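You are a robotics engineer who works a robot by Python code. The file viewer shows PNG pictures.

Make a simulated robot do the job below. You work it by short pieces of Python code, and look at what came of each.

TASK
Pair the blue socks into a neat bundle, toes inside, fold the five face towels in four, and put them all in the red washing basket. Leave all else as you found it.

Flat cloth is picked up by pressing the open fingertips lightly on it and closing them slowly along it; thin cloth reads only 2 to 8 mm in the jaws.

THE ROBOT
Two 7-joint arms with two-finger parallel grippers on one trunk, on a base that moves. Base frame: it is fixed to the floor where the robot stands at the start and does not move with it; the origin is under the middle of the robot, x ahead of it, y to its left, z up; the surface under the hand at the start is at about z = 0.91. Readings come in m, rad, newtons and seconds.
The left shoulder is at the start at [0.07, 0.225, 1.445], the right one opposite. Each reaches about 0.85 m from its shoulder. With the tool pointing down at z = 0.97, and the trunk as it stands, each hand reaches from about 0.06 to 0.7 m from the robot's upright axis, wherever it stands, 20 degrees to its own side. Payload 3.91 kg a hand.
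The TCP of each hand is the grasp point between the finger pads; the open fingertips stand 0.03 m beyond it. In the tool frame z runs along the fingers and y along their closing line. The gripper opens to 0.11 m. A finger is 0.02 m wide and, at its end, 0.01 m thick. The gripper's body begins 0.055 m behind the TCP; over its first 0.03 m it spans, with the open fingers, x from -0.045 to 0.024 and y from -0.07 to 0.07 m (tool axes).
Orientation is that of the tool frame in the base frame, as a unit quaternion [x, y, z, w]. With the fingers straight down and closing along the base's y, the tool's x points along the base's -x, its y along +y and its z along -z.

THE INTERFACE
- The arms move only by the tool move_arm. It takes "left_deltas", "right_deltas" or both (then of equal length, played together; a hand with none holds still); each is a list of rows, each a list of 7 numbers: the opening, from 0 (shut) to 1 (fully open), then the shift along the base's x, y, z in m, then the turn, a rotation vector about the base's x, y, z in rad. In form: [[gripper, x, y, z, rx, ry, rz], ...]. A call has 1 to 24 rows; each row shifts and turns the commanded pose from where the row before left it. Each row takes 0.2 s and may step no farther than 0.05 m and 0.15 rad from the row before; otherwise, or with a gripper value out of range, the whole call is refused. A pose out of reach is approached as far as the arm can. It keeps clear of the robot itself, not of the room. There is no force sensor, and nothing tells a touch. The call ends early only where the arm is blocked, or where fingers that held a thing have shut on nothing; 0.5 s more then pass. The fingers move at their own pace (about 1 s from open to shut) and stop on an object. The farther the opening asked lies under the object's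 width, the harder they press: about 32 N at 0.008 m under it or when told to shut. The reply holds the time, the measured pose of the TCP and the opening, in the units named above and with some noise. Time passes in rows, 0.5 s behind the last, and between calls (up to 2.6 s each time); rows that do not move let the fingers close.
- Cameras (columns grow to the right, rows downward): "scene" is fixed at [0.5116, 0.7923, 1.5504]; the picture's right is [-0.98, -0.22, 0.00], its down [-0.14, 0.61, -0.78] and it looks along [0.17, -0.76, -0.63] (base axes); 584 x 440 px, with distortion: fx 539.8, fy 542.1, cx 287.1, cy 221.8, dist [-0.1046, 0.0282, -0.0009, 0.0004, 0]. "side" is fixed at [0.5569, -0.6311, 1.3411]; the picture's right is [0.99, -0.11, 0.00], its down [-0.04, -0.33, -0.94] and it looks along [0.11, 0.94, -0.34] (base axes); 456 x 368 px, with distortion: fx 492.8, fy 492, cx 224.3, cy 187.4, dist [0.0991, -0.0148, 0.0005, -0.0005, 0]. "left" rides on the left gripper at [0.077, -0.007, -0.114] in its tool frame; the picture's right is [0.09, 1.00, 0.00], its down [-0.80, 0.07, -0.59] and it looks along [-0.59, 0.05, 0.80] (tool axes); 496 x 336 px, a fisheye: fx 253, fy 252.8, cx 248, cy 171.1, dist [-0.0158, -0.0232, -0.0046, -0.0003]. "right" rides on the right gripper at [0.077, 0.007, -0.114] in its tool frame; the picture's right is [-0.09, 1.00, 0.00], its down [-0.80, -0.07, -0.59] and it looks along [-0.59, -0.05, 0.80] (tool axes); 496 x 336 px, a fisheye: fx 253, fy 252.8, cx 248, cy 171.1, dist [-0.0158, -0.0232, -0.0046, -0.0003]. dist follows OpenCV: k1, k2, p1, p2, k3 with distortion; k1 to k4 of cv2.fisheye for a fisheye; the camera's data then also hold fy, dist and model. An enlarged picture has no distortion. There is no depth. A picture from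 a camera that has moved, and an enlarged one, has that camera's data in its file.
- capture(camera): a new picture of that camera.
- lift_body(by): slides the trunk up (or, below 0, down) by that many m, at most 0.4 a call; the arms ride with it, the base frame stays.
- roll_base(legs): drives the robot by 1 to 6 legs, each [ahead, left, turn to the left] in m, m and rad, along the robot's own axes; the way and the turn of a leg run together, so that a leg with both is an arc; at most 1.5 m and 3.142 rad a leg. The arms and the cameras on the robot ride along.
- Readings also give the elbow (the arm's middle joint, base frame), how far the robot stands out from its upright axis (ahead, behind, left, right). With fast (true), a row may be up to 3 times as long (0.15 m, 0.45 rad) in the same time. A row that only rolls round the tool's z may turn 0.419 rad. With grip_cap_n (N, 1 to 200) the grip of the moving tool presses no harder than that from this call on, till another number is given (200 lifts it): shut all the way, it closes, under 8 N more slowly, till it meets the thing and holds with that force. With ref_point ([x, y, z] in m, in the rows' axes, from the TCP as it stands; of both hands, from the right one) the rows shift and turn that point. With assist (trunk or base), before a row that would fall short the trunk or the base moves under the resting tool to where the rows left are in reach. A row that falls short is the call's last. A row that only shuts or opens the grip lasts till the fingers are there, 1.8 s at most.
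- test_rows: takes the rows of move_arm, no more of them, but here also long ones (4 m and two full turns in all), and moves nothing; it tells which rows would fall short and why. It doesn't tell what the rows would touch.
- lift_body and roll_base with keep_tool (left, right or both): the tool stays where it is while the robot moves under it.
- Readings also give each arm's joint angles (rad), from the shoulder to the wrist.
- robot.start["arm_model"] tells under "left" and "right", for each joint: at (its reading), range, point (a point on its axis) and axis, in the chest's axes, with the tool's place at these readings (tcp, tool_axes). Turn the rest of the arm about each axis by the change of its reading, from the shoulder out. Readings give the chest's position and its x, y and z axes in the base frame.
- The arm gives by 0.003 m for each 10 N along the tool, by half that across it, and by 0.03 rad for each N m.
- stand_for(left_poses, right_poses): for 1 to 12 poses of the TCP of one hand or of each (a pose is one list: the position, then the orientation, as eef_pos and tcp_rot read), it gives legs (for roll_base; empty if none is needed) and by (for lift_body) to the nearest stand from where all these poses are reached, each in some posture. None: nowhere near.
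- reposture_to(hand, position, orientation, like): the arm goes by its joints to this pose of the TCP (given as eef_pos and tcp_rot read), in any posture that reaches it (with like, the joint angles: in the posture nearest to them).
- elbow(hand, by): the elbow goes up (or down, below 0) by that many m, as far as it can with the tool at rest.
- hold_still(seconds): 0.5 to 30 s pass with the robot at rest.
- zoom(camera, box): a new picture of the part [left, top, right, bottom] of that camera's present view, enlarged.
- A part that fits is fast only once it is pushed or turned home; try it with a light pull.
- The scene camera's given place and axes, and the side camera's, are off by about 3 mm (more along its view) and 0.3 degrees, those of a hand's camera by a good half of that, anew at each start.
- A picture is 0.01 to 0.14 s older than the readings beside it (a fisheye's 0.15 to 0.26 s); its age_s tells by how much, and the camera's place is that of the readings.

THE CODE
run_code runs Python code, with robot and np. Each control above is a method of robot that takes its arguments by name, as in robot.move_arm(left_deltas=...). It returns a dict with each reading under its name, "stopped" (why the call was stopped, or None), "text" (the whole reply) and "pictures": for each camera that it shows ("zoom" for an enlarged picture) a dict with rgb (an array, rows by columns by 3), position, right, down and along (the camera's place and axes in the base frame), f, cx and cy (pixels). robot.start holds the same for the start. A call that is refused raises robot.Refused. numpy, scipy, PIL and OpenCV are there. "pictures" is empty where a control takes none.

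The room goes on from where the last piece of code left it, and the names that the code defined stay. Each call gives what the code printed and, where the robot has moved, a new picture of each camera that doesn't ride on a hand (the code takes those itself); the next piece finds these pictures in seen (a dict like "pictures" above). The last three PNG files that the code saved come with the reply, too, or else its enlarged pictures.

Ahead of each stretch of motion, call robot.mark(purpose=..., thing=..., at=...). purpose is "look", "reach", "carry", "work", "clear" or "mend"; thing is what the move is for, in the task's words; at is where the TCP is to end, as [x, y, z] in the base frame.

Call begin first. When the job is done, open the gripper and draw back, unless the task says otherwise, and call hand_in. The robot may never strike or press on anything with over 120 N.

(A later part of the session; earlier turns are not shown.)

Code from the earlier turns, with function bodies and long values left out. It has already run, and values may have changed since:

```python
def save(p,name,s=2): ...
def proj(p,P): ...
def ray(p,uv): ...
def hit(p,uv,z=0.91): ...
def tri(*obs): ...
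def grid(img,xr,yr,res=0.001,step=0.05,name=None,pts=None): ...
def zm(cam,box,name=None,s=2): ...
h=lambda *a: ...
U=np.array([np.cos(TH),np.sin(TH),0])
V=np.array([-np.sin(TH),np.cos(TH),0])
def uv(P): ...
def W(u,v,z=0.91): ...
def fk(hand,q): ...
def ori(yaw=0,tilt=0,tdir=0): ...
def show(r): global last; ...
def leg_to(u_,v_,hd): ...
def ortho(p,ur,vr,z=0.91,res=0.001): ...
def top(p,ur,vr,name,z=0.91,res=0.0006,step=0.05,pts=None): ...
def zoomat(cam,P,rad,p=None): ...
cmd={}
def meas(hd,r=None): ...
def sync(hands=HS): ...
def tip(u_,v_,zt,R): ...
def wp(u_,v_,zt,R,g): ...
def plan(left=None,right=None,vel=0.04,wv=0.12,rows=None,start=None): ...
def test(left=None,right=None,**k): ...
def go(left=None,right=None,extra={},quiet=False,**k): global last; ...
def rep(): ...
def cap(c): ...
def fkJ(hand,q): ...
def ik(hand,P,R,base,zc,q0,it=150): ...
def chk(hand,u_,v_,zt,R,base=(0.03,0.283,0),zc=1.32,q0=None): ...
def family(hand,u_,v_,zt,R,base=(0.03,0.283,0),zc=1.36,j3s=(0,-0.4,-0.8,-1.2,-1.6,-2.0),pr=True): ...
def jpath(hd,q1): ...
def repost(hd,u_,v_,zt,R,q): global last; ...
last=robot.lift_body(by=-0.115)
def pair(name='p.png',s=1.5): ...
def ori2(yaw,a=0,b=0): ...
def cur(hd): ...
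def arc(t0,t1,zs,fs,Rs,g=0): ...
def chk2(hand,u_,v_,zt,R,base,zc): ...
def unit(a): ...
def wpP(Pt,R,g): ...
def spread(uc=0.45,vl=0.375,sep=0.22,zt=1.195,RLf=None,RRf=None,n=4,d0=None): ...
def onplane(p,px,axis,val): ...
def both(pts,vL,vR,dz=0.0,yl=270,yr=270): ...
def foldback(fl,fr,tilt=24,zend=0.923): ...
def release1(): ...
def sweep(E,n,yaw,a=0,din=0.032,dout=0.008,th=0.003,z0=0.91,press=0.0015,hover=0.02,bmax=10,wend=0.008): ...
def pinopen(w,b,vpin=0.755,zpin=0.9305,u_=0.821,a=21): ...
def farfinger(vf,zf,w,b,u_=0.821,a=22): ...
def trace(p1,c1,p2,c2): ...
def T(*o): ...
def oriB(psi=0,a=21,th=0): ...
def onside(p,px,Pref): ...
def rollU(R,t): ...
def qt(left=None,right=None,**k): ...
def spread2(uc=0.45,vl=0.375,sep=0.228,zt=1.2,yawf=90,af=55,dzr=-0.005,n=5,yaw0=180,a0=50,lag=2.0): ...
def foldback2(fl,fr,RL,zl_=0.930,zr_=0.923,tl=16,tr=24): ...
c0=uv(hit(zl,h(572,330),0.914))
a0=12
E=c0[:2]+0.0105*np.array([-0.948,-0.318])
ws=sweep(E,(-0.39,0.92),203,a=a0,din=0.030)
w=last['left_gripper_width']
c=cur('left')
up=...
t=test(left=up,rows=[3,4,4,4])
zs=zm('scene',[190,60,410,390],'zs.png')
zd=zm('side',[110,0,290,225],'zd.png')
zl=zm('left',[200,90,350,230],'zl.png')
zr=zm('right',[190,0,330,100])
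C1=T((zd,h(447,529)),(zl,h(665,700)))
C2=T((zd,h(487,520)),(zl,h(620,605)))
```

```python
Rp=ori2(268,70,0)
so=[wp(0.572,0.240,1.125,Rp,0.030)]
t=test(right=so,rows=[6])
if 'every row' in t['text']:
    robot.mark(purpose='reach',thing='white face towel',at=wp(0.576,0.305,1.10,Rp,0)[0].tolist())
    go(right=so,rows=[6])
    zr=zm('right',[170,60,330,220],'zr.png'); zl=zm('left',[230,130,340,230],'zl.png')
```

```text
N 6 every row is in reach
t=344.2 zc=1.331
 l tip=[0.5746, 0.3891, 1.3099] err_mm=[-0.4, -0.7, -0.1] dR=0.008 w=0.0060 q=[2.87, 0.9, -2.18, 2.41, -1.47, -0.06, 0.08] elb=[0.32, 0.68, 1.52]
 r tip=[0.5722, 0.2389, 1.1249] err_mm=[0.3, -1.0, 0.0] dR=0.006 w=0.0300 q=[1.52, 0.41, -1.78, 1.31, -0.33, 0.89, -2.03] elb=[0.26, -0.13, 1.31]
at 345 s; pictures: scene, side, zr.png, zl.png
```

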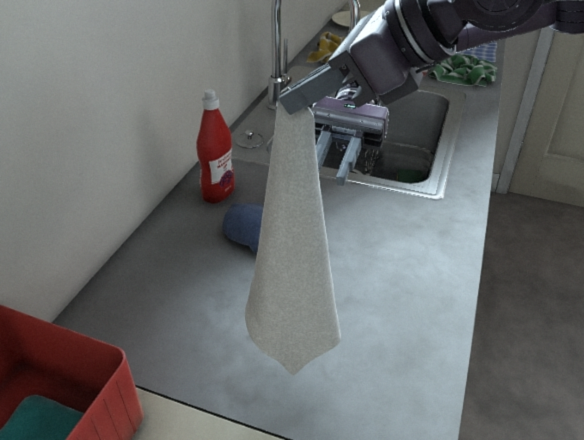

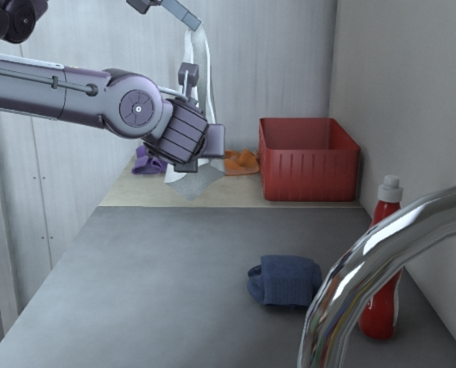

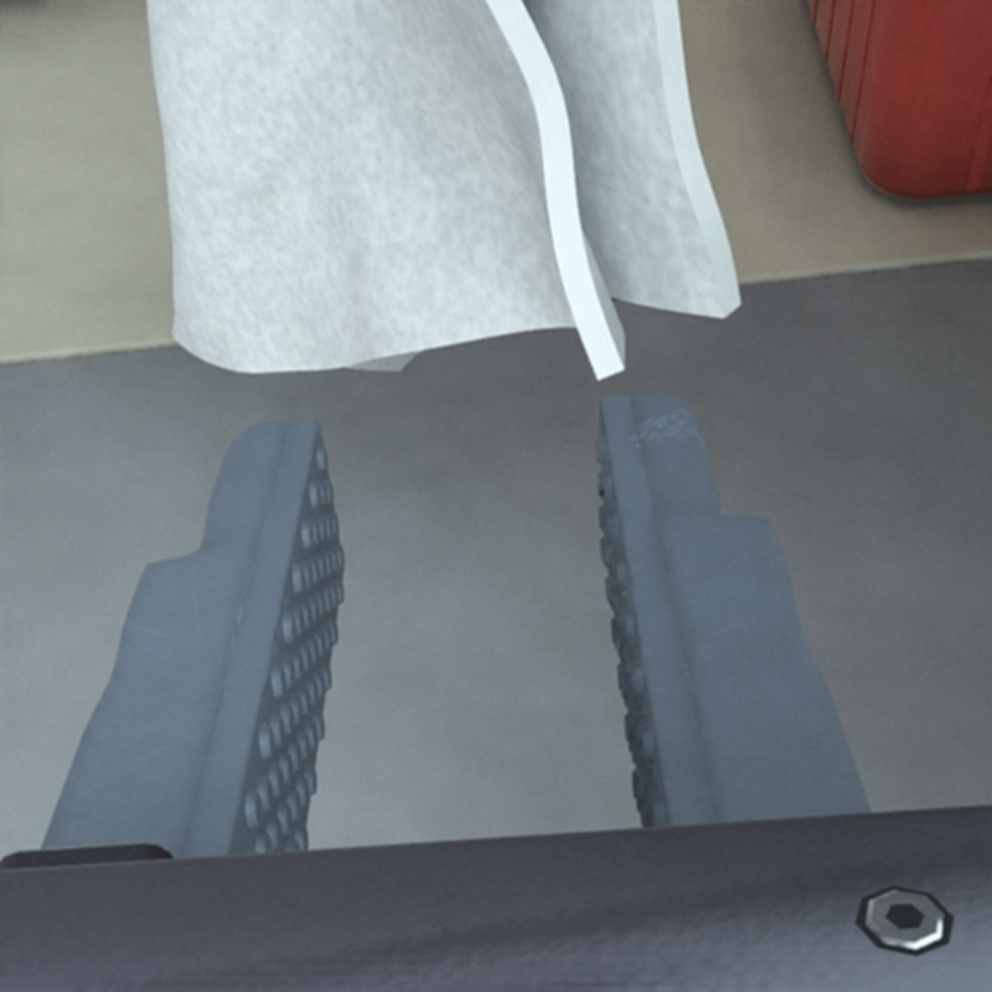

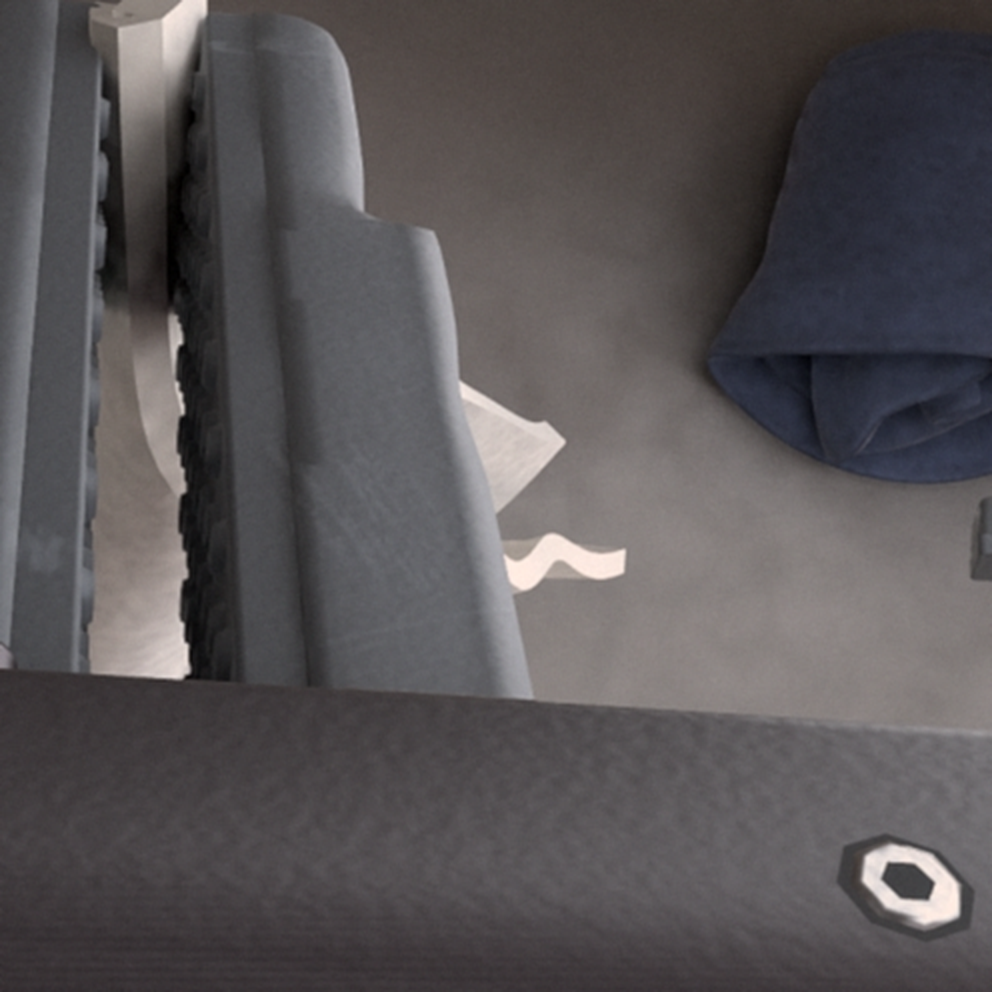

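```python
T((zr,h(612,374)),(zl,h(624,562))); T((zr,h(733,312)),(zl,h(560,438)))
last=robot.hold_still(seconds=8)
zr=zm('right',[170,60,330,220],'zr.png'); zl=zm('left',[230,130,340,230],'zl.png')
```

```text
[0.591  0.2901 1.0911] [1.5 1.5]
[0.6124 0.3015 1.0908] [0.8 0.8]
at 355 s; pictures: scene, side, zr.png, zl.png
```

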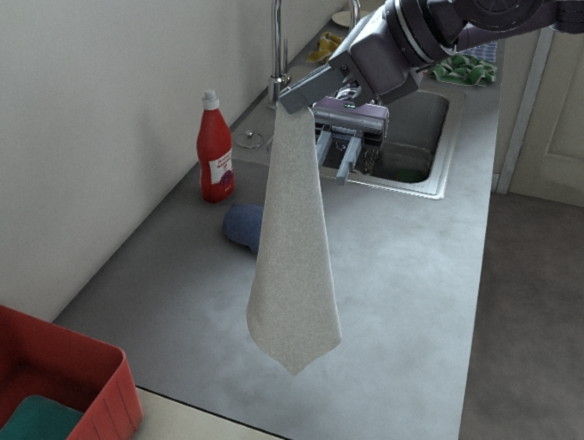

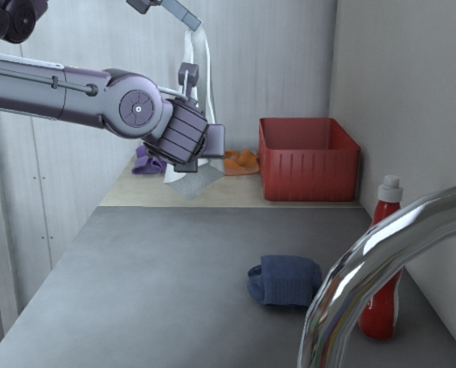

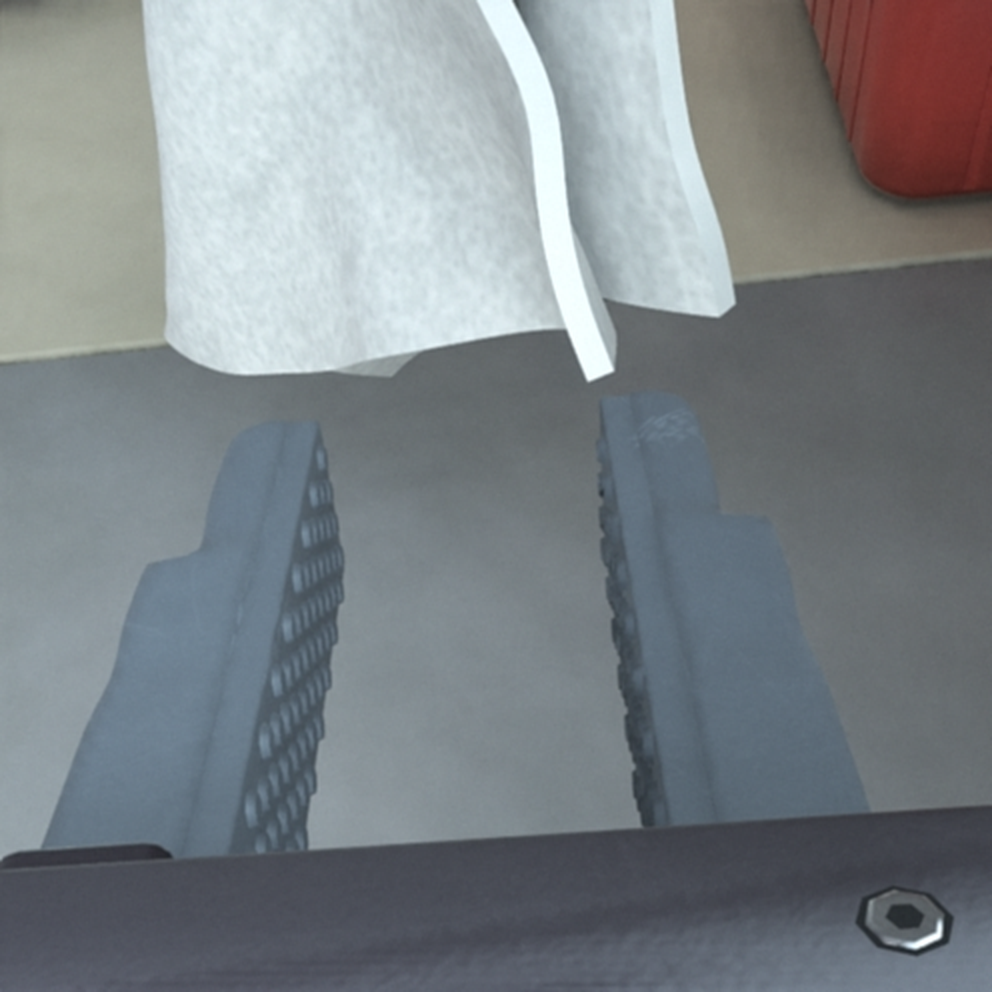

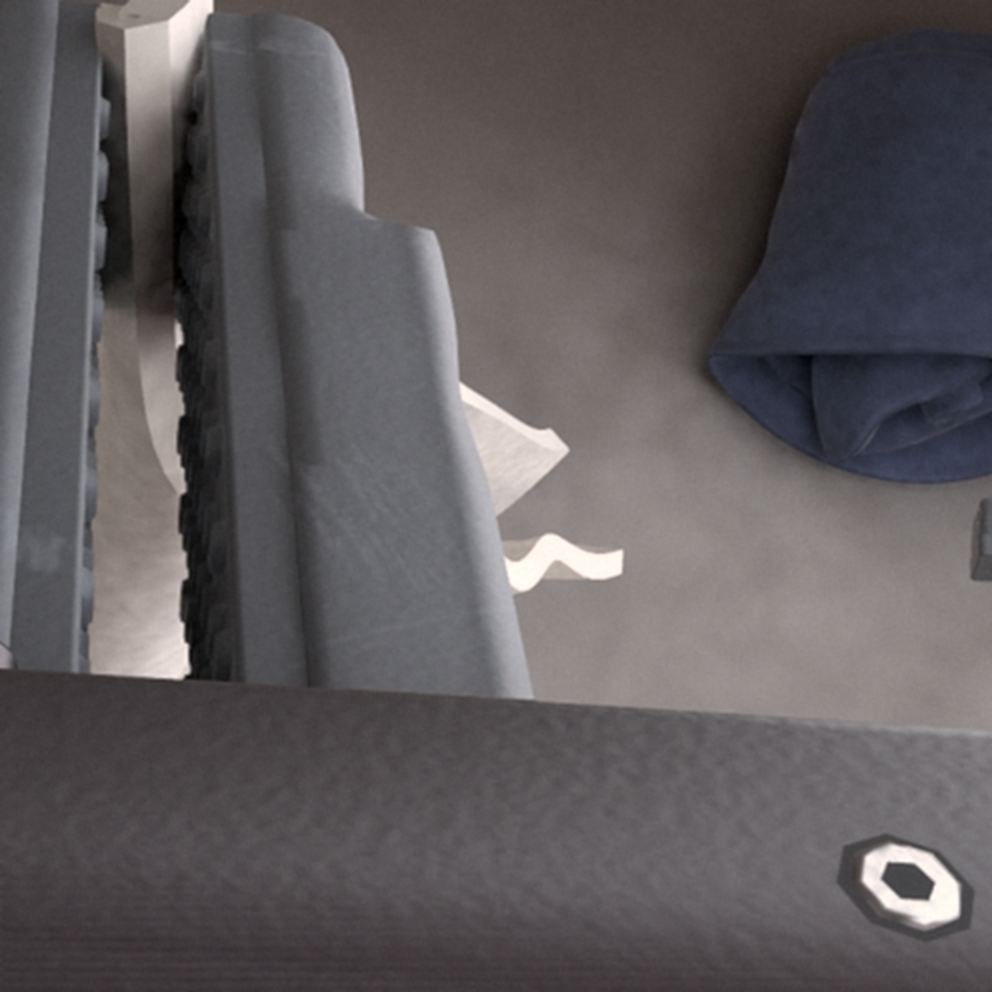

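```python
Rp=ori2(272,70,0)
ap=[wp(0.5835,0.277,1.113,Rp,0.025),wp(0.582,0.315,1.099,Rp,0.025)]
assert 'every row' in qt(right=ap)
go(right=ap,rows=[2,3])
zr=zm('right',[170,60,330,220],'zr.png'); zl=zm('left',[230,130,340,230],'zl.png')
```

```text
t=356.5 zc=1.331
 l tip=[0.5745, 0.3891, 1.3096] err_mm=[-0.5, -0.7, -0.4] dR=0.008 w=0.0060 q=[2.87, 0.9, -2.18, 2.41, -1.47, -0.06, 0.09] elb=[0.32, 0.68, 1.52]
 r tip=[0.582, 0.3141, 1.0982] err_mm=[-0.1, -0.9, -0.8] dR=0.004 w=0.0249 q=[1.46, 0.18, -1.8, 1.13, -0.3, 0.9, -2.04] elb=[0.3, -0.07, 1.29]
at 357 s; pictures: scene, side, zr.png, zl.png
```

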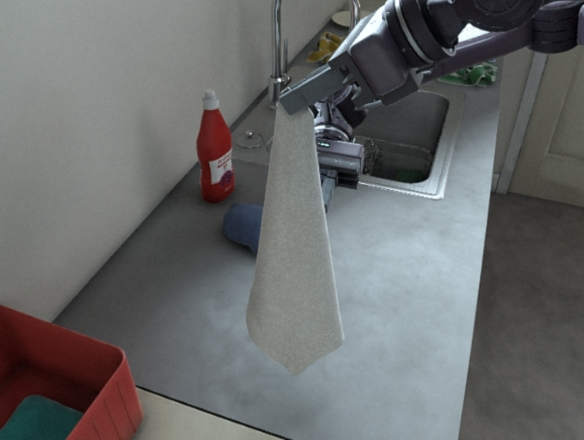

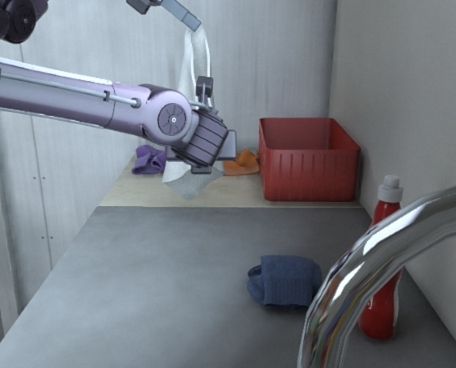

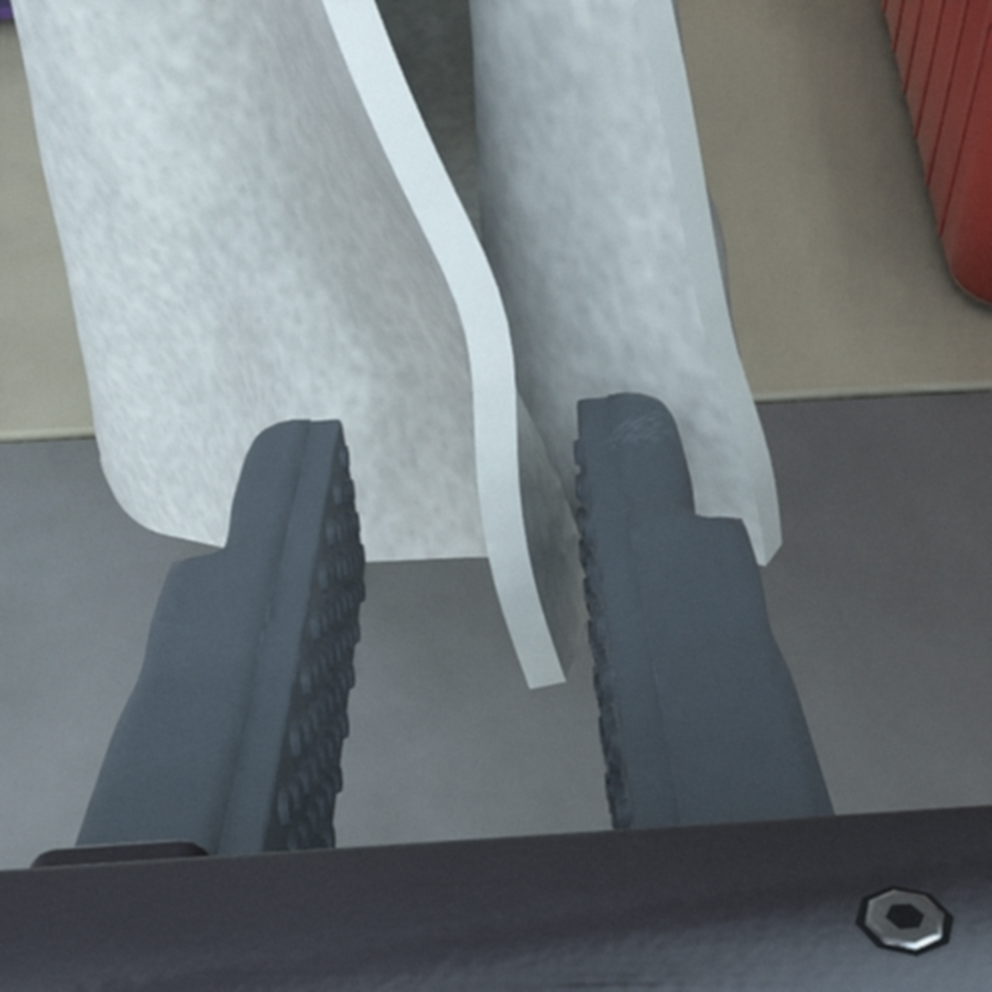

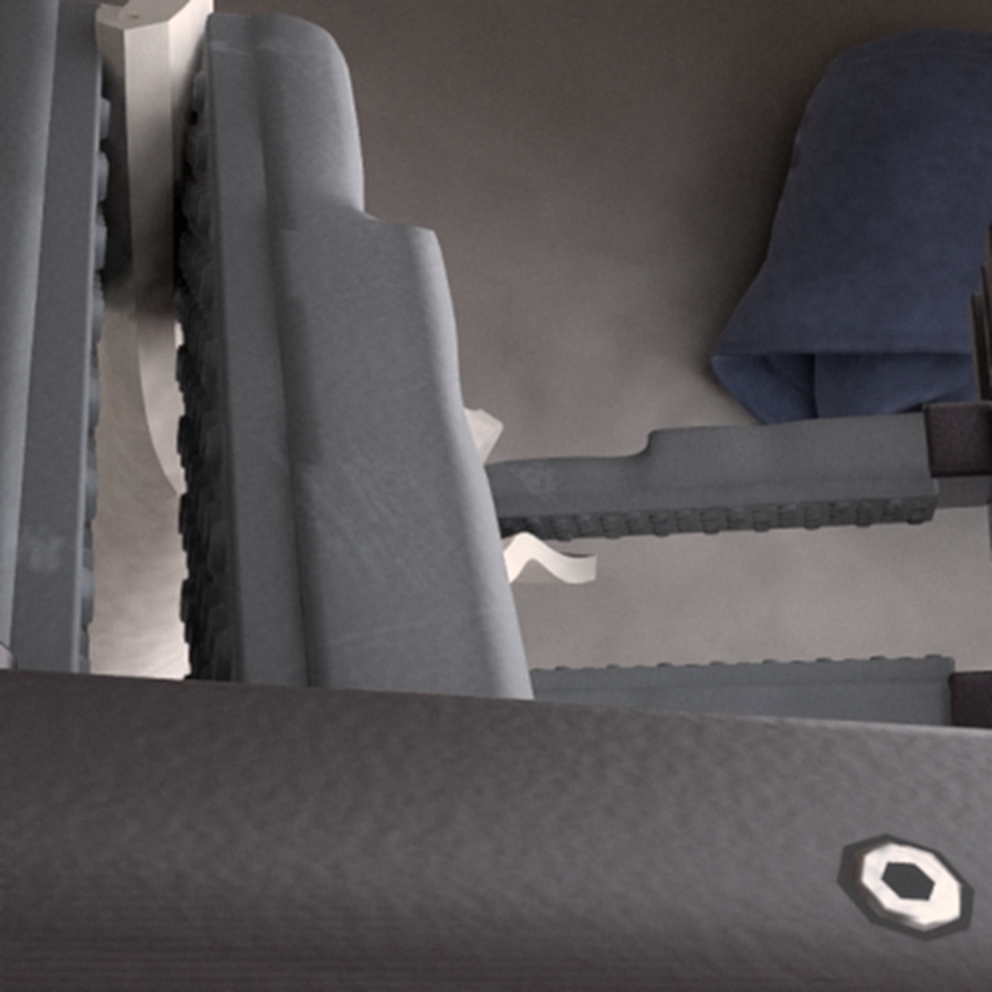

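```python
Cq=T((zr,h(547,685)),(zl,h(596,568))); print((W(*Cq)-W(*cur('right')))@cmd['right'][1])
c=cur('right')
go(right=[wp(c[0]+0.003,c[1]+0.002,c[2]-0.001,Rp,0),wp(c[0]+0.003,c[1]+0.002,c[2]-0.0005,Rp,0)],rows=[3,2])
assert 0.0025<last['right_gripper_width']<0.007
RL=ori2(270,10,0)
wl,wr=spread(uc=0.46,vl=0.375,sep=0.228,zt=1.2,RLf=RL,RRf=ori(270))
t=test(left=wl,right=wr)
if 'every row' in t['text']:
    robot.mark(purpose='work',thing='white face towel',at=wl[-1][0].tolist())
    go(left=wl,right=wr)
    pl,pr=pair('p.png')
```

```text
[0.5884 0.2945 1.0873] [0.3 0.3]
[-0.0181  0.0057 -0.0154]
t=359.4 zc=1.331
 l tip=[0.5747, 0.3896, 1.3094] err_mm=[-0.3, -0.2, -0.6] dR=0.008 w=0.0060 q=[2.87, 0.9, -2.18, 2.41, -1.47, -0.06, 0.08] elb=[0.32, 0.68, 1.52]
 r tip=[0.5854, 0.3158, 1.0971] err_mm=[0.4, -1.1, -1.3] dR=0.005 w=0.0030 q=[1.46, 0.16, -1.81, 1.11, -0.3, 0.91, -2.04] elb=[0.3, -0.07, 1.29]
N 15 every row is in reach
t=363.6 zc=1.331
 l tip=[0.4587, 0.3751, 1.1988] err_mm=[-1.4, 0.2, -1.1] dR=0.006 w=0.0060 q=[2.7, 0.63, -2.29, 2.19, -1.34, 0.74, 1.59] elb=[0.35, 0.6, 1.55]
 r tip=[0.4601, 0.1468, 1.1996] err_mm=[0.1, -0.1, -0.4] dR=0.003 w=0.0030 q=[2.43, 0.14, -2.07, 1.71, -1.1, 0.79, -1.95] elb=[0.21, -0.03, 1.55]
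at 364 s; pictures: scene, side, p.png
```

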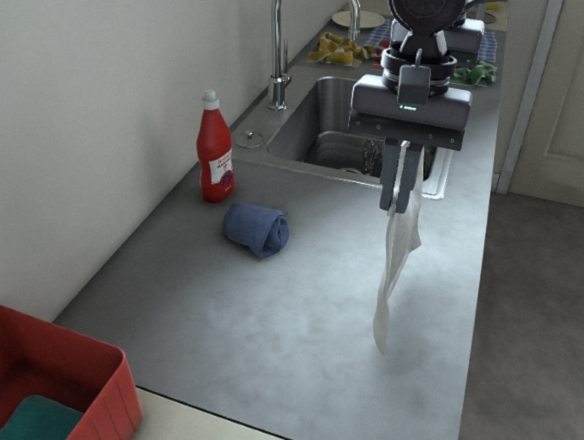

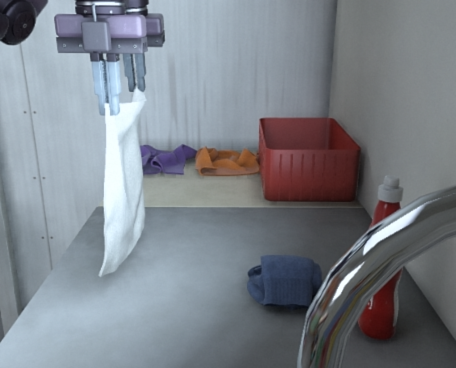

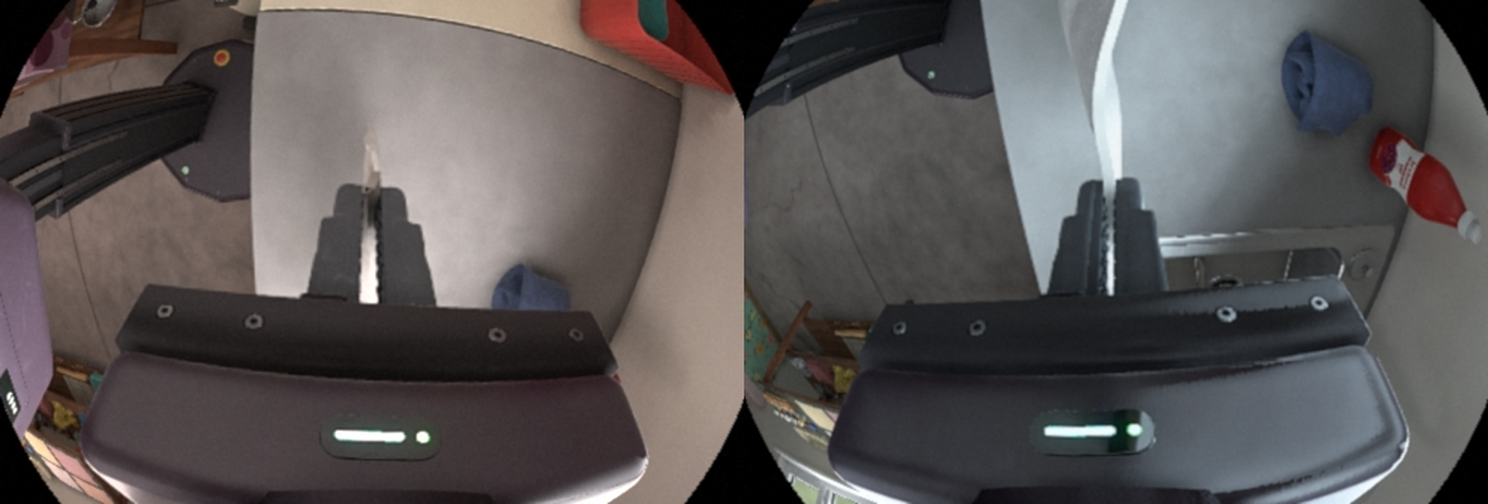

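```python
zs=zm('scene',[320,130,470,370],'zs.png'); zd=zm('side',[50,50,230,290],'zd.png'); zr=zm('right',[170,0,330,160],'zr.png')
```

```text
at 366 s; pictures: zs.png, zd.png, zr.png
```

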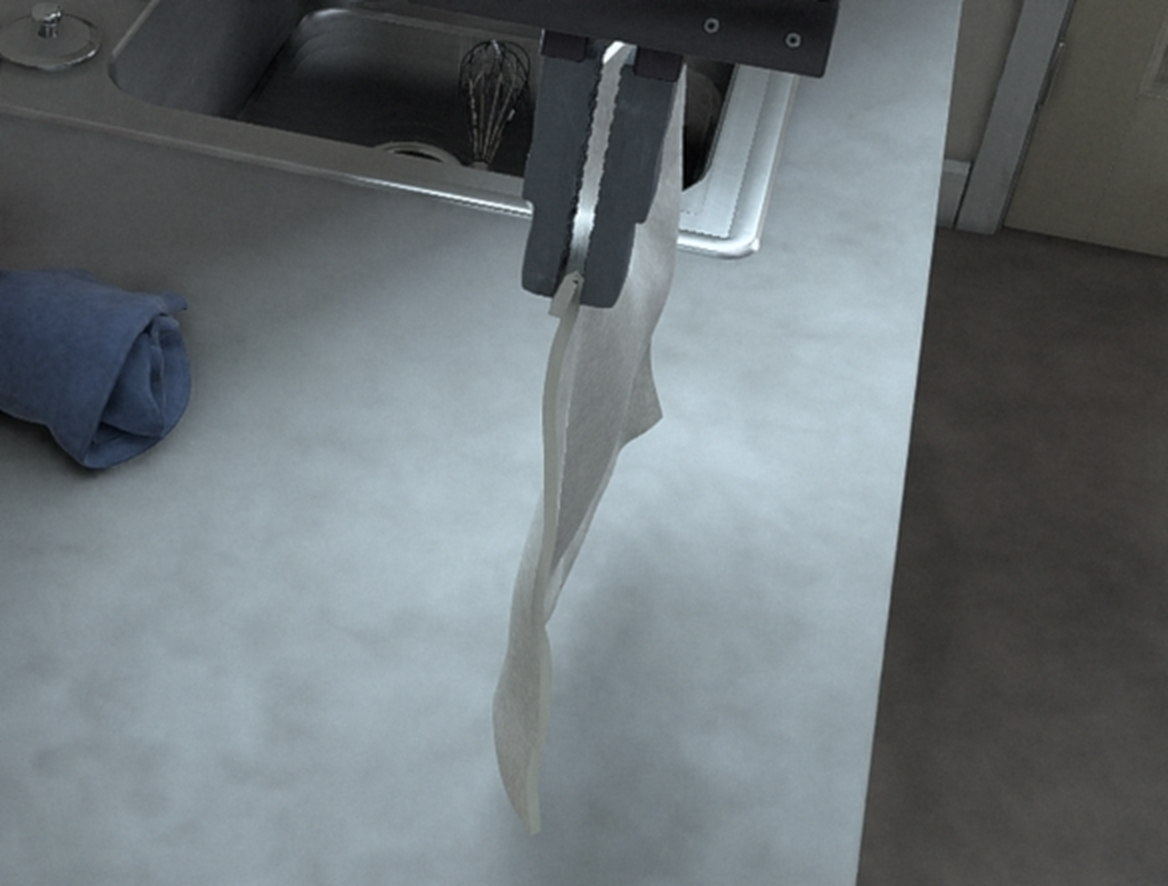

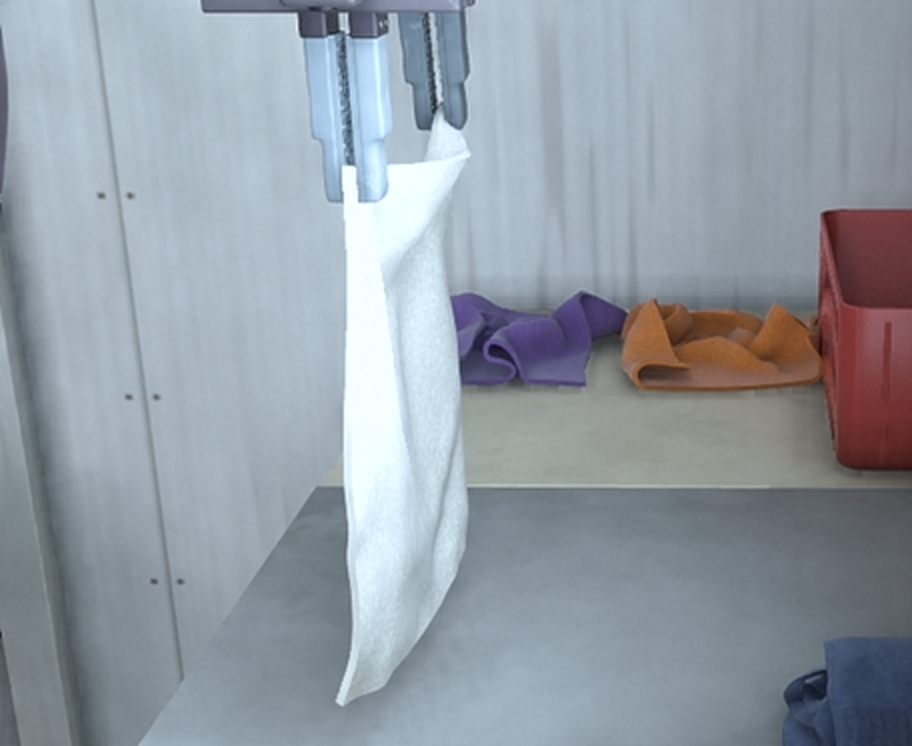

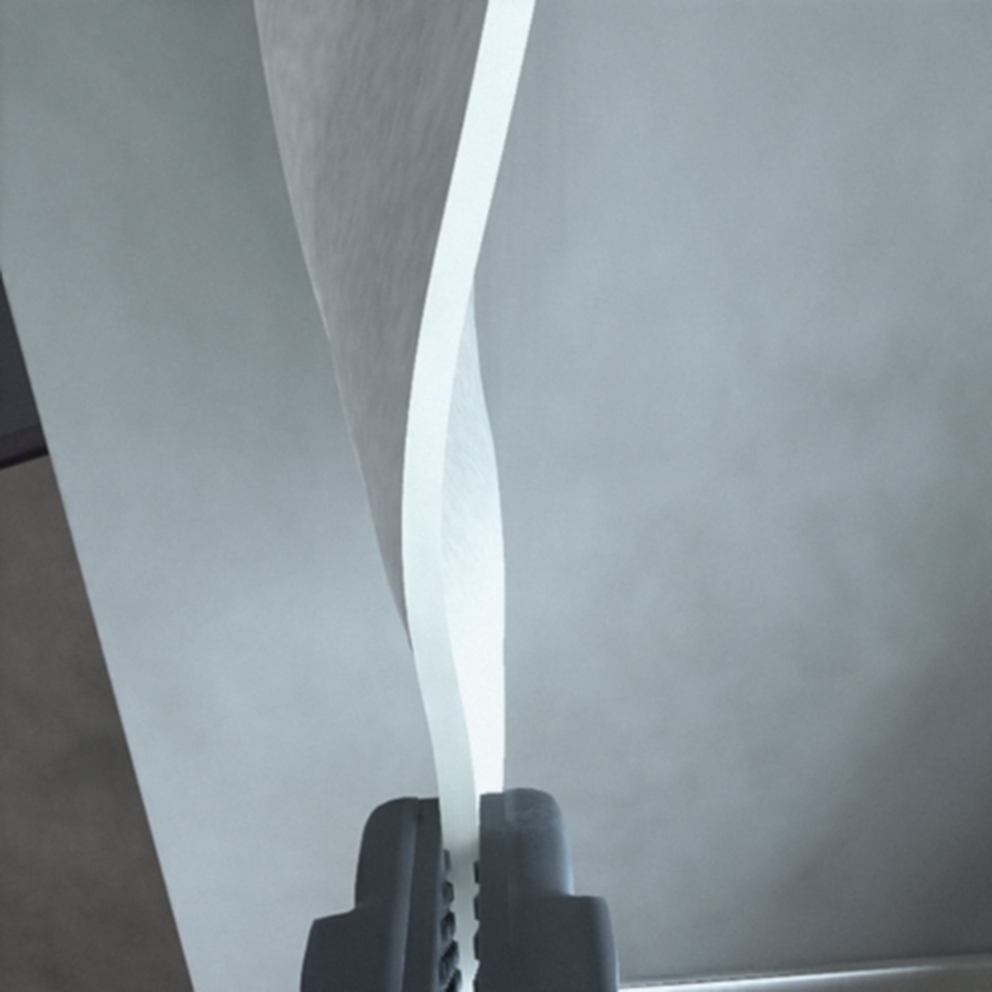

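```python
T((zs,h(662,416)),(zd,h(341,706)))
print(onplane(zs,h(535,833),U,0.458), onplane(zs,h(535,833),V,0.385))
T((zs,h(535,833)),(zd,h(455,530)))
print(onplane(zd,h(469,153),V,0.27),onplane(zd,h(349,167),V,0.128),onplane(zs,h(552,314),V,0.39))
```

```text
[0.4359 0.1243 0.9465] [0.7 0.7]
[0.458  0.1312 0.6316] [0.4415 0.385  0.9566]
[0.4477 0.3703 0.9363] [5.3 5.3]
[0.4921 0.27   1.2012] [0.4615 0.128  1.2189] [0.4626 0.39   1.1968]
at 366 s; pictures: none, as the robot has not moved
```

```python
l2=[wp(0.467,0.381,1.170,RL,0),wp(0.503,0.386,1.132,RL,0),wp(0.614,0.386,1.031,rollU(RL,8),0)]
r2=[wp(0.467,0.146,1.170,ori(270),0),wp(0.503,0.145,1.132,ori(270),0),wp(0.614,0.145,1.031,ori(270,11,0),0)]
t=test(left=l2,right=r2,rows=[3,3,5])
if 'every row' in t['text']:
    go(left=l2,right=r2,rows=[3,3,5])
    pl,pr=pair('p.png'); zd=zm('side',[90,130,290,300],'zd.png'); zs=zm('scene',[240,200,420,400],'zs.png')
```

```text
N 11 every row is in reach
t=369.2 zc=1.332
 l tip=[0.6145, 0.3855, 1.0293] err_mm=[0.4, -0.5, -1.8] dR=0.004 w=0.0060 q=[2.08, 0.65, -2.33, 1.76, -1.21, 0.14, 1.37] elb=[0.45, 0.57, 1.44]
 r tip=[0.6151, 0.1439, 1.03] err_mm=[1.1, -1.1, -0.9] dR=0.003 w=0.0030 q=[1.93, -0.11, -2.24, 1.18, -0.91, 0.41, -2.1] elb=[0.31, 0.01, 1.42]
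at 369 s; pictures: scene, side, p.png, zd.png, zs.png
```

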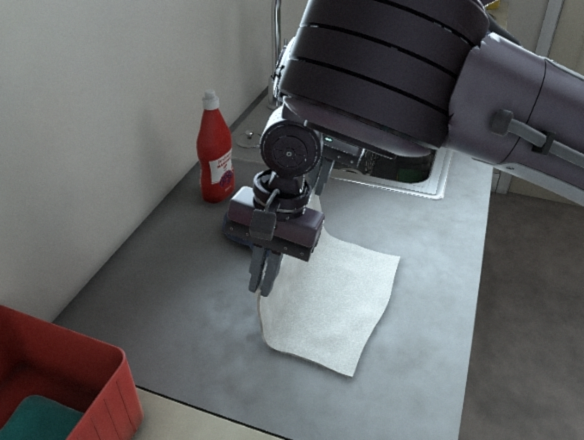

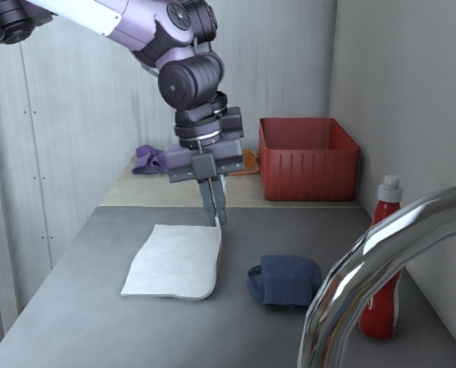

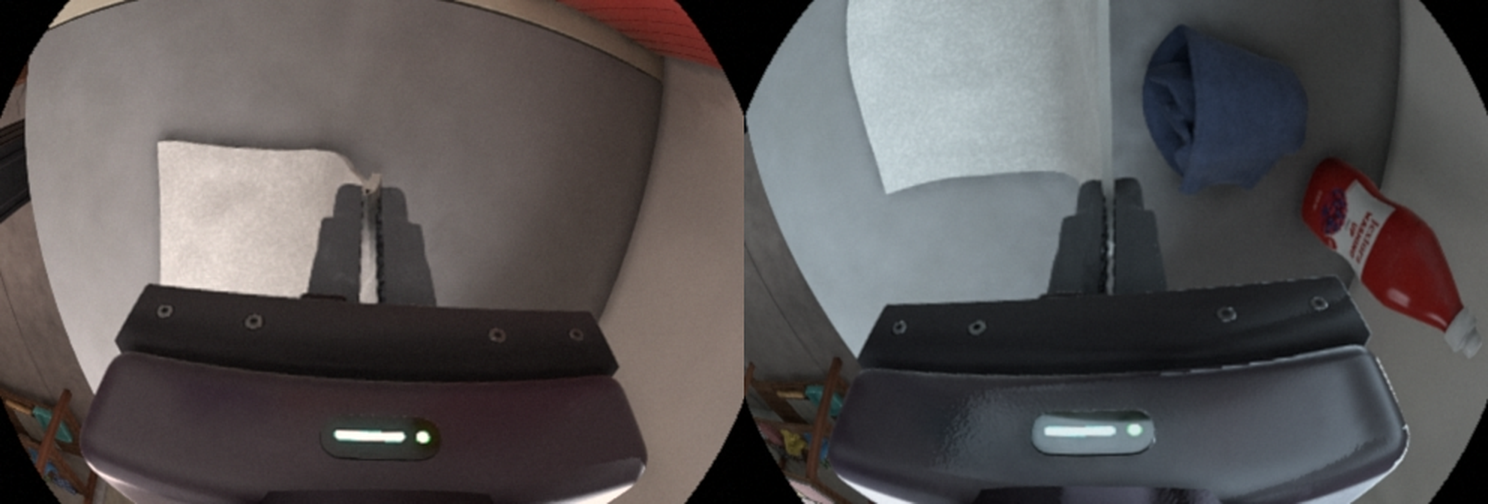

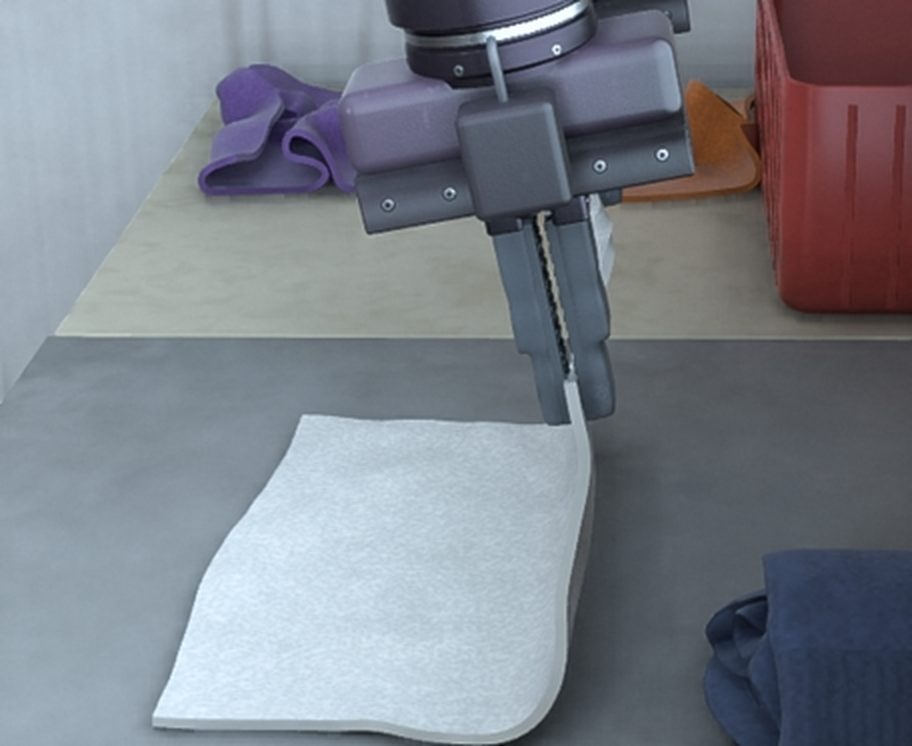

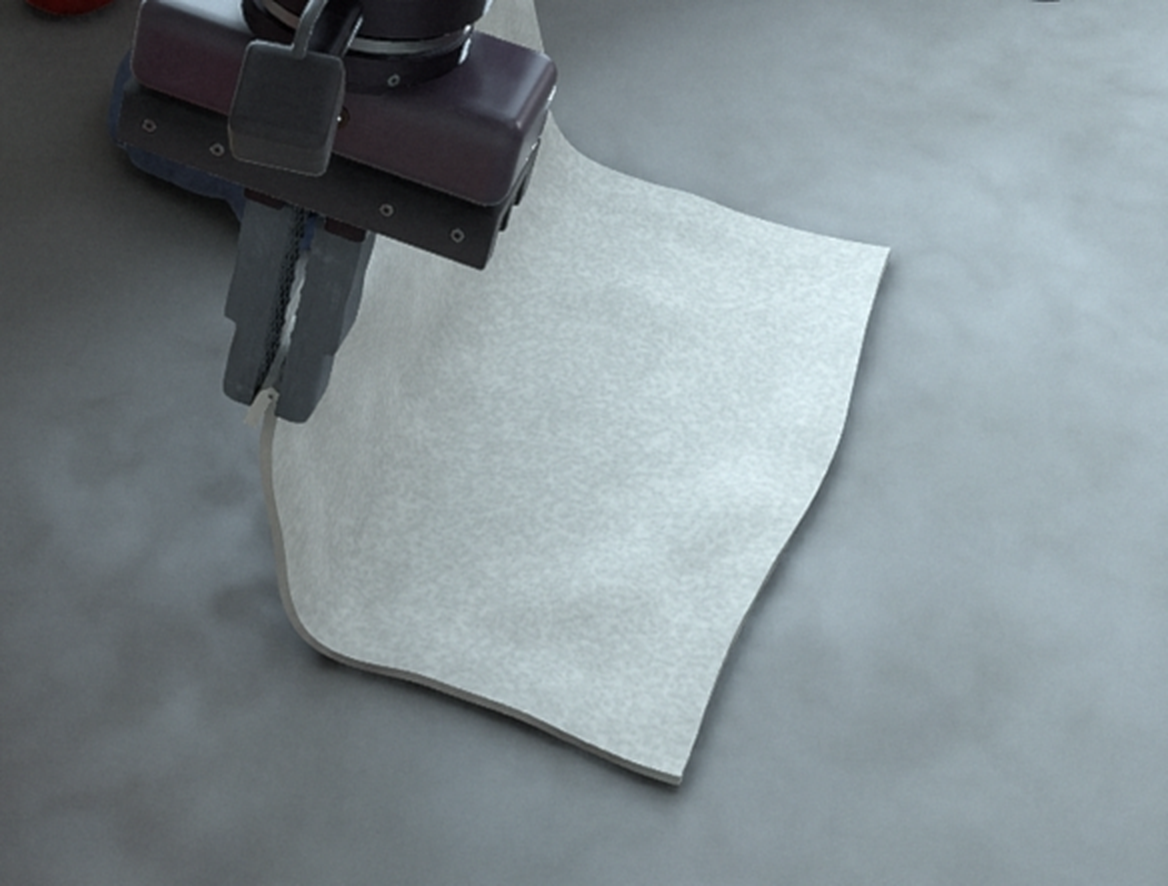

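```python
print('-v',uv(hit(zd,h(152,718),0.913)),uv(hit(pr,np.array([(887-744)/1.5,193/1.5]),0.913)),uv(hit(zs,h(891,248),0.913)))
print('+v',uv(hit(zd,h(302,415),0.913)),uv(hit(pl,np.array([158/1.5,141/1.5]),0.913)),uv(hit(zs,h(682,778),0.913)))
print('sides',uv(hit(zs,h(330,655),0.913)),uv(hit(zd,h(480,735),0.913)))
```

```text
-v [0.4582 0.1311 0.913 ] [0.4556 0.1268 0.913 ] [0.4591 0.1291 0.913 ]
+v [0.4751 0.4044 0.913 ] [0.4729 0.3927 0.913 ] [0.4759 0.3981 0.913 ]
sides [0.5979 0.3911 0.913 ] [0.5792 0.1207 0.913 ]
at 369 s; pictures: none, as the robot has not moved
```

```python
wl,wr=foldback2((0.504,0.394),(0.485,0.154),RL,zl_=0.924,zr_=0.923,tl=24,tr=24)
assert 'every row' in qt(left=wl,right=wr,rows=[2,3,4])
go(left=wl,right=wr,rows=[2,3,4])
zd=zm('side',[90,170,250,310],'zd0.png')
cl=cur('left');cr=cur('right'); RLe=cmd['left'][1]
wl=[wp(cl[0]-0.003,cl[1],0.933,RLe,0.036),wp(cl[0]-0.012,cl[1],0.962,rollU(RL,20),0.048),wp(0.505,0.33,1.01,ori2(232,14,0),0.05),wp(0.525,0.155,0.985,ori2(177,21,-3),0.056)]
wr=[wp(cr[0]-0.003,cr[1],0.932,ori(270,24,0),0.036),wp(cr[0]-0.012,cr[1],0.96,ori(270,20,0),0.048),wp(0.47,0.04,1.045,ori2(266,32,0),0.048),wp(0.47,-0.03,1.11,ori2(262,62,0),0.048)]
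t=test(left=wl,right=wr,rows=[3,2,6,7])
if 'every row' in t['text']:
    robot.mark(purpose='clear',thing='white face towel',at=wl[-1][0].tolist())
    go(left=wl,right=wr,rows=[3,2,6,7])
    pl,pr=pair('p.png'); zs=zm('scene',[240,200,420,400],'zs.png')
```

```text
t=372.2 zc=1.331
 l tip=[0.5033, 0.3932, 0.9229] err_mm=[-0.8, -0.7, -1.1] dR=0.007 w=0.0042 q=[1.75, 0.63, -2.33, 2.15, -1.22, -0.58, 1.89] elb=[0.47, 0.56, 1.36]
 r tip=[0.4857, 0.1527, 0.9226] err_mm=[0.7, -1.4, -0.4] dR=0.002 w=0.0030 q=[1.78, 0.13, -2.26, 1.83, -0.77, -0.36, -1.86] elb=[0.3, -0.06, 1.38]
N 18 every row is in reach
t=377.0 zc=1.331
 l tip=[0.524, 0.1533, 0.9838] err_mm=[-0.8, -1.6, -1.2] dR=0.007 w=0.0549 q=[1.89, 0.05, -2.17, 1.69, -1.13, -0.08, 0.34] elb=[0.45, 0.39, 1.42]
 r tip=[0.4701, -0.0314, 1.1096] err_mm=[0.1, -1.5, -0.4] dR=0.004 w=0.0474 q=[1.8, 0.97, -2.11, 1.48, -0.58, 1.14, -2.39] elb=[0.12, -0.22, 1.36]
at 377 s; pictures: scene, side, zd0.png, p.png, zs.png
```

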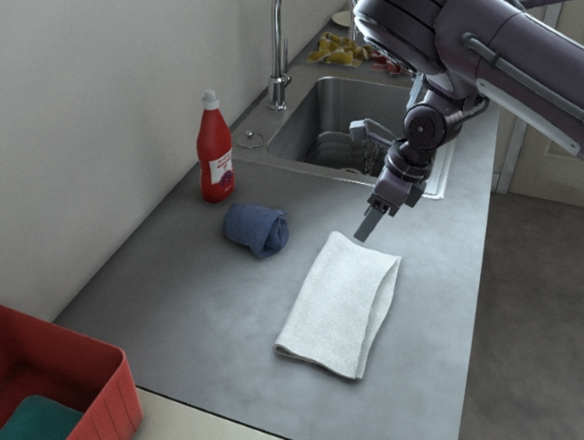

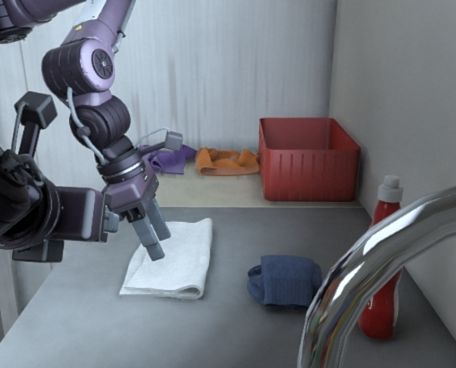

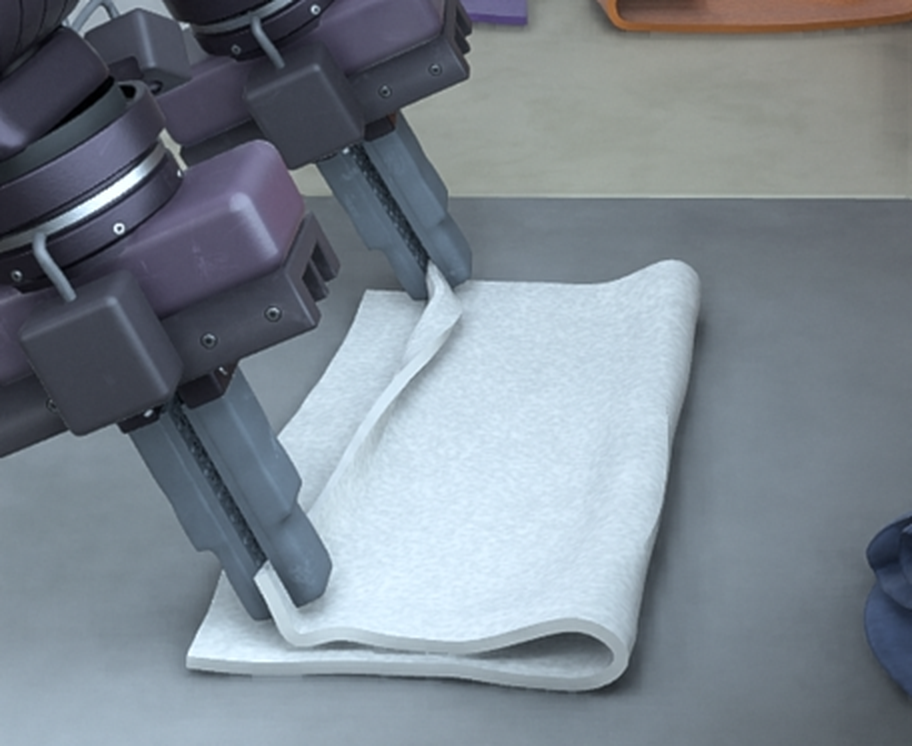

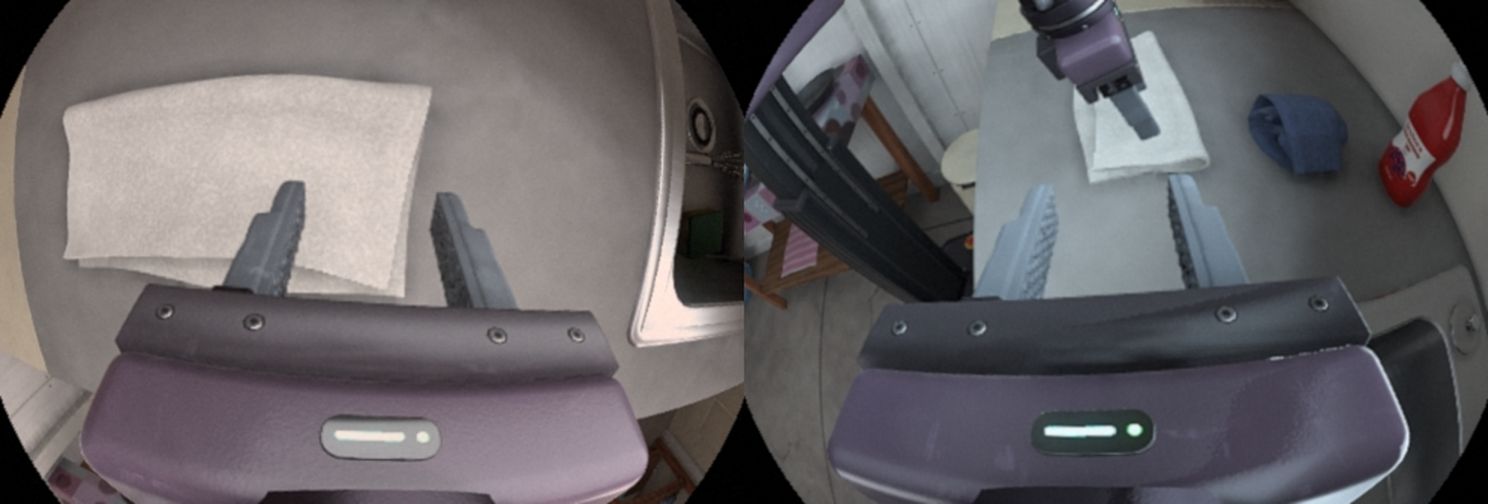

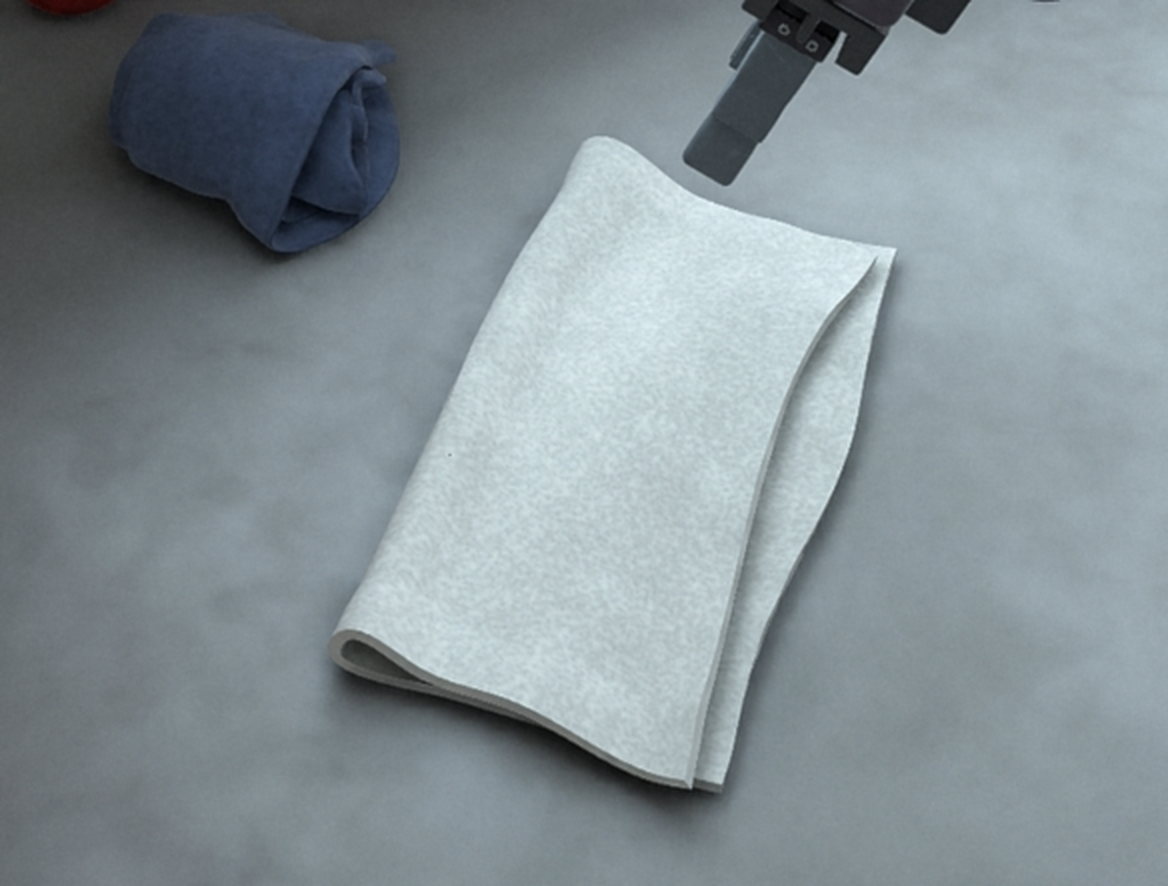

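```python
zl=zm('left',[190,40,330,210],'zl.png'); top(zl,(0.43,0.63),(0.09,0.29),'t.png',z=0.915,res=0.00025,step=0.02)
top(pl,(0.42,0.66),(0.08,0.48),'t2.png',z=0.917,res=0.0004)
```

```text
at 377 s; pictures: zl.png, t.png, t2.png
```

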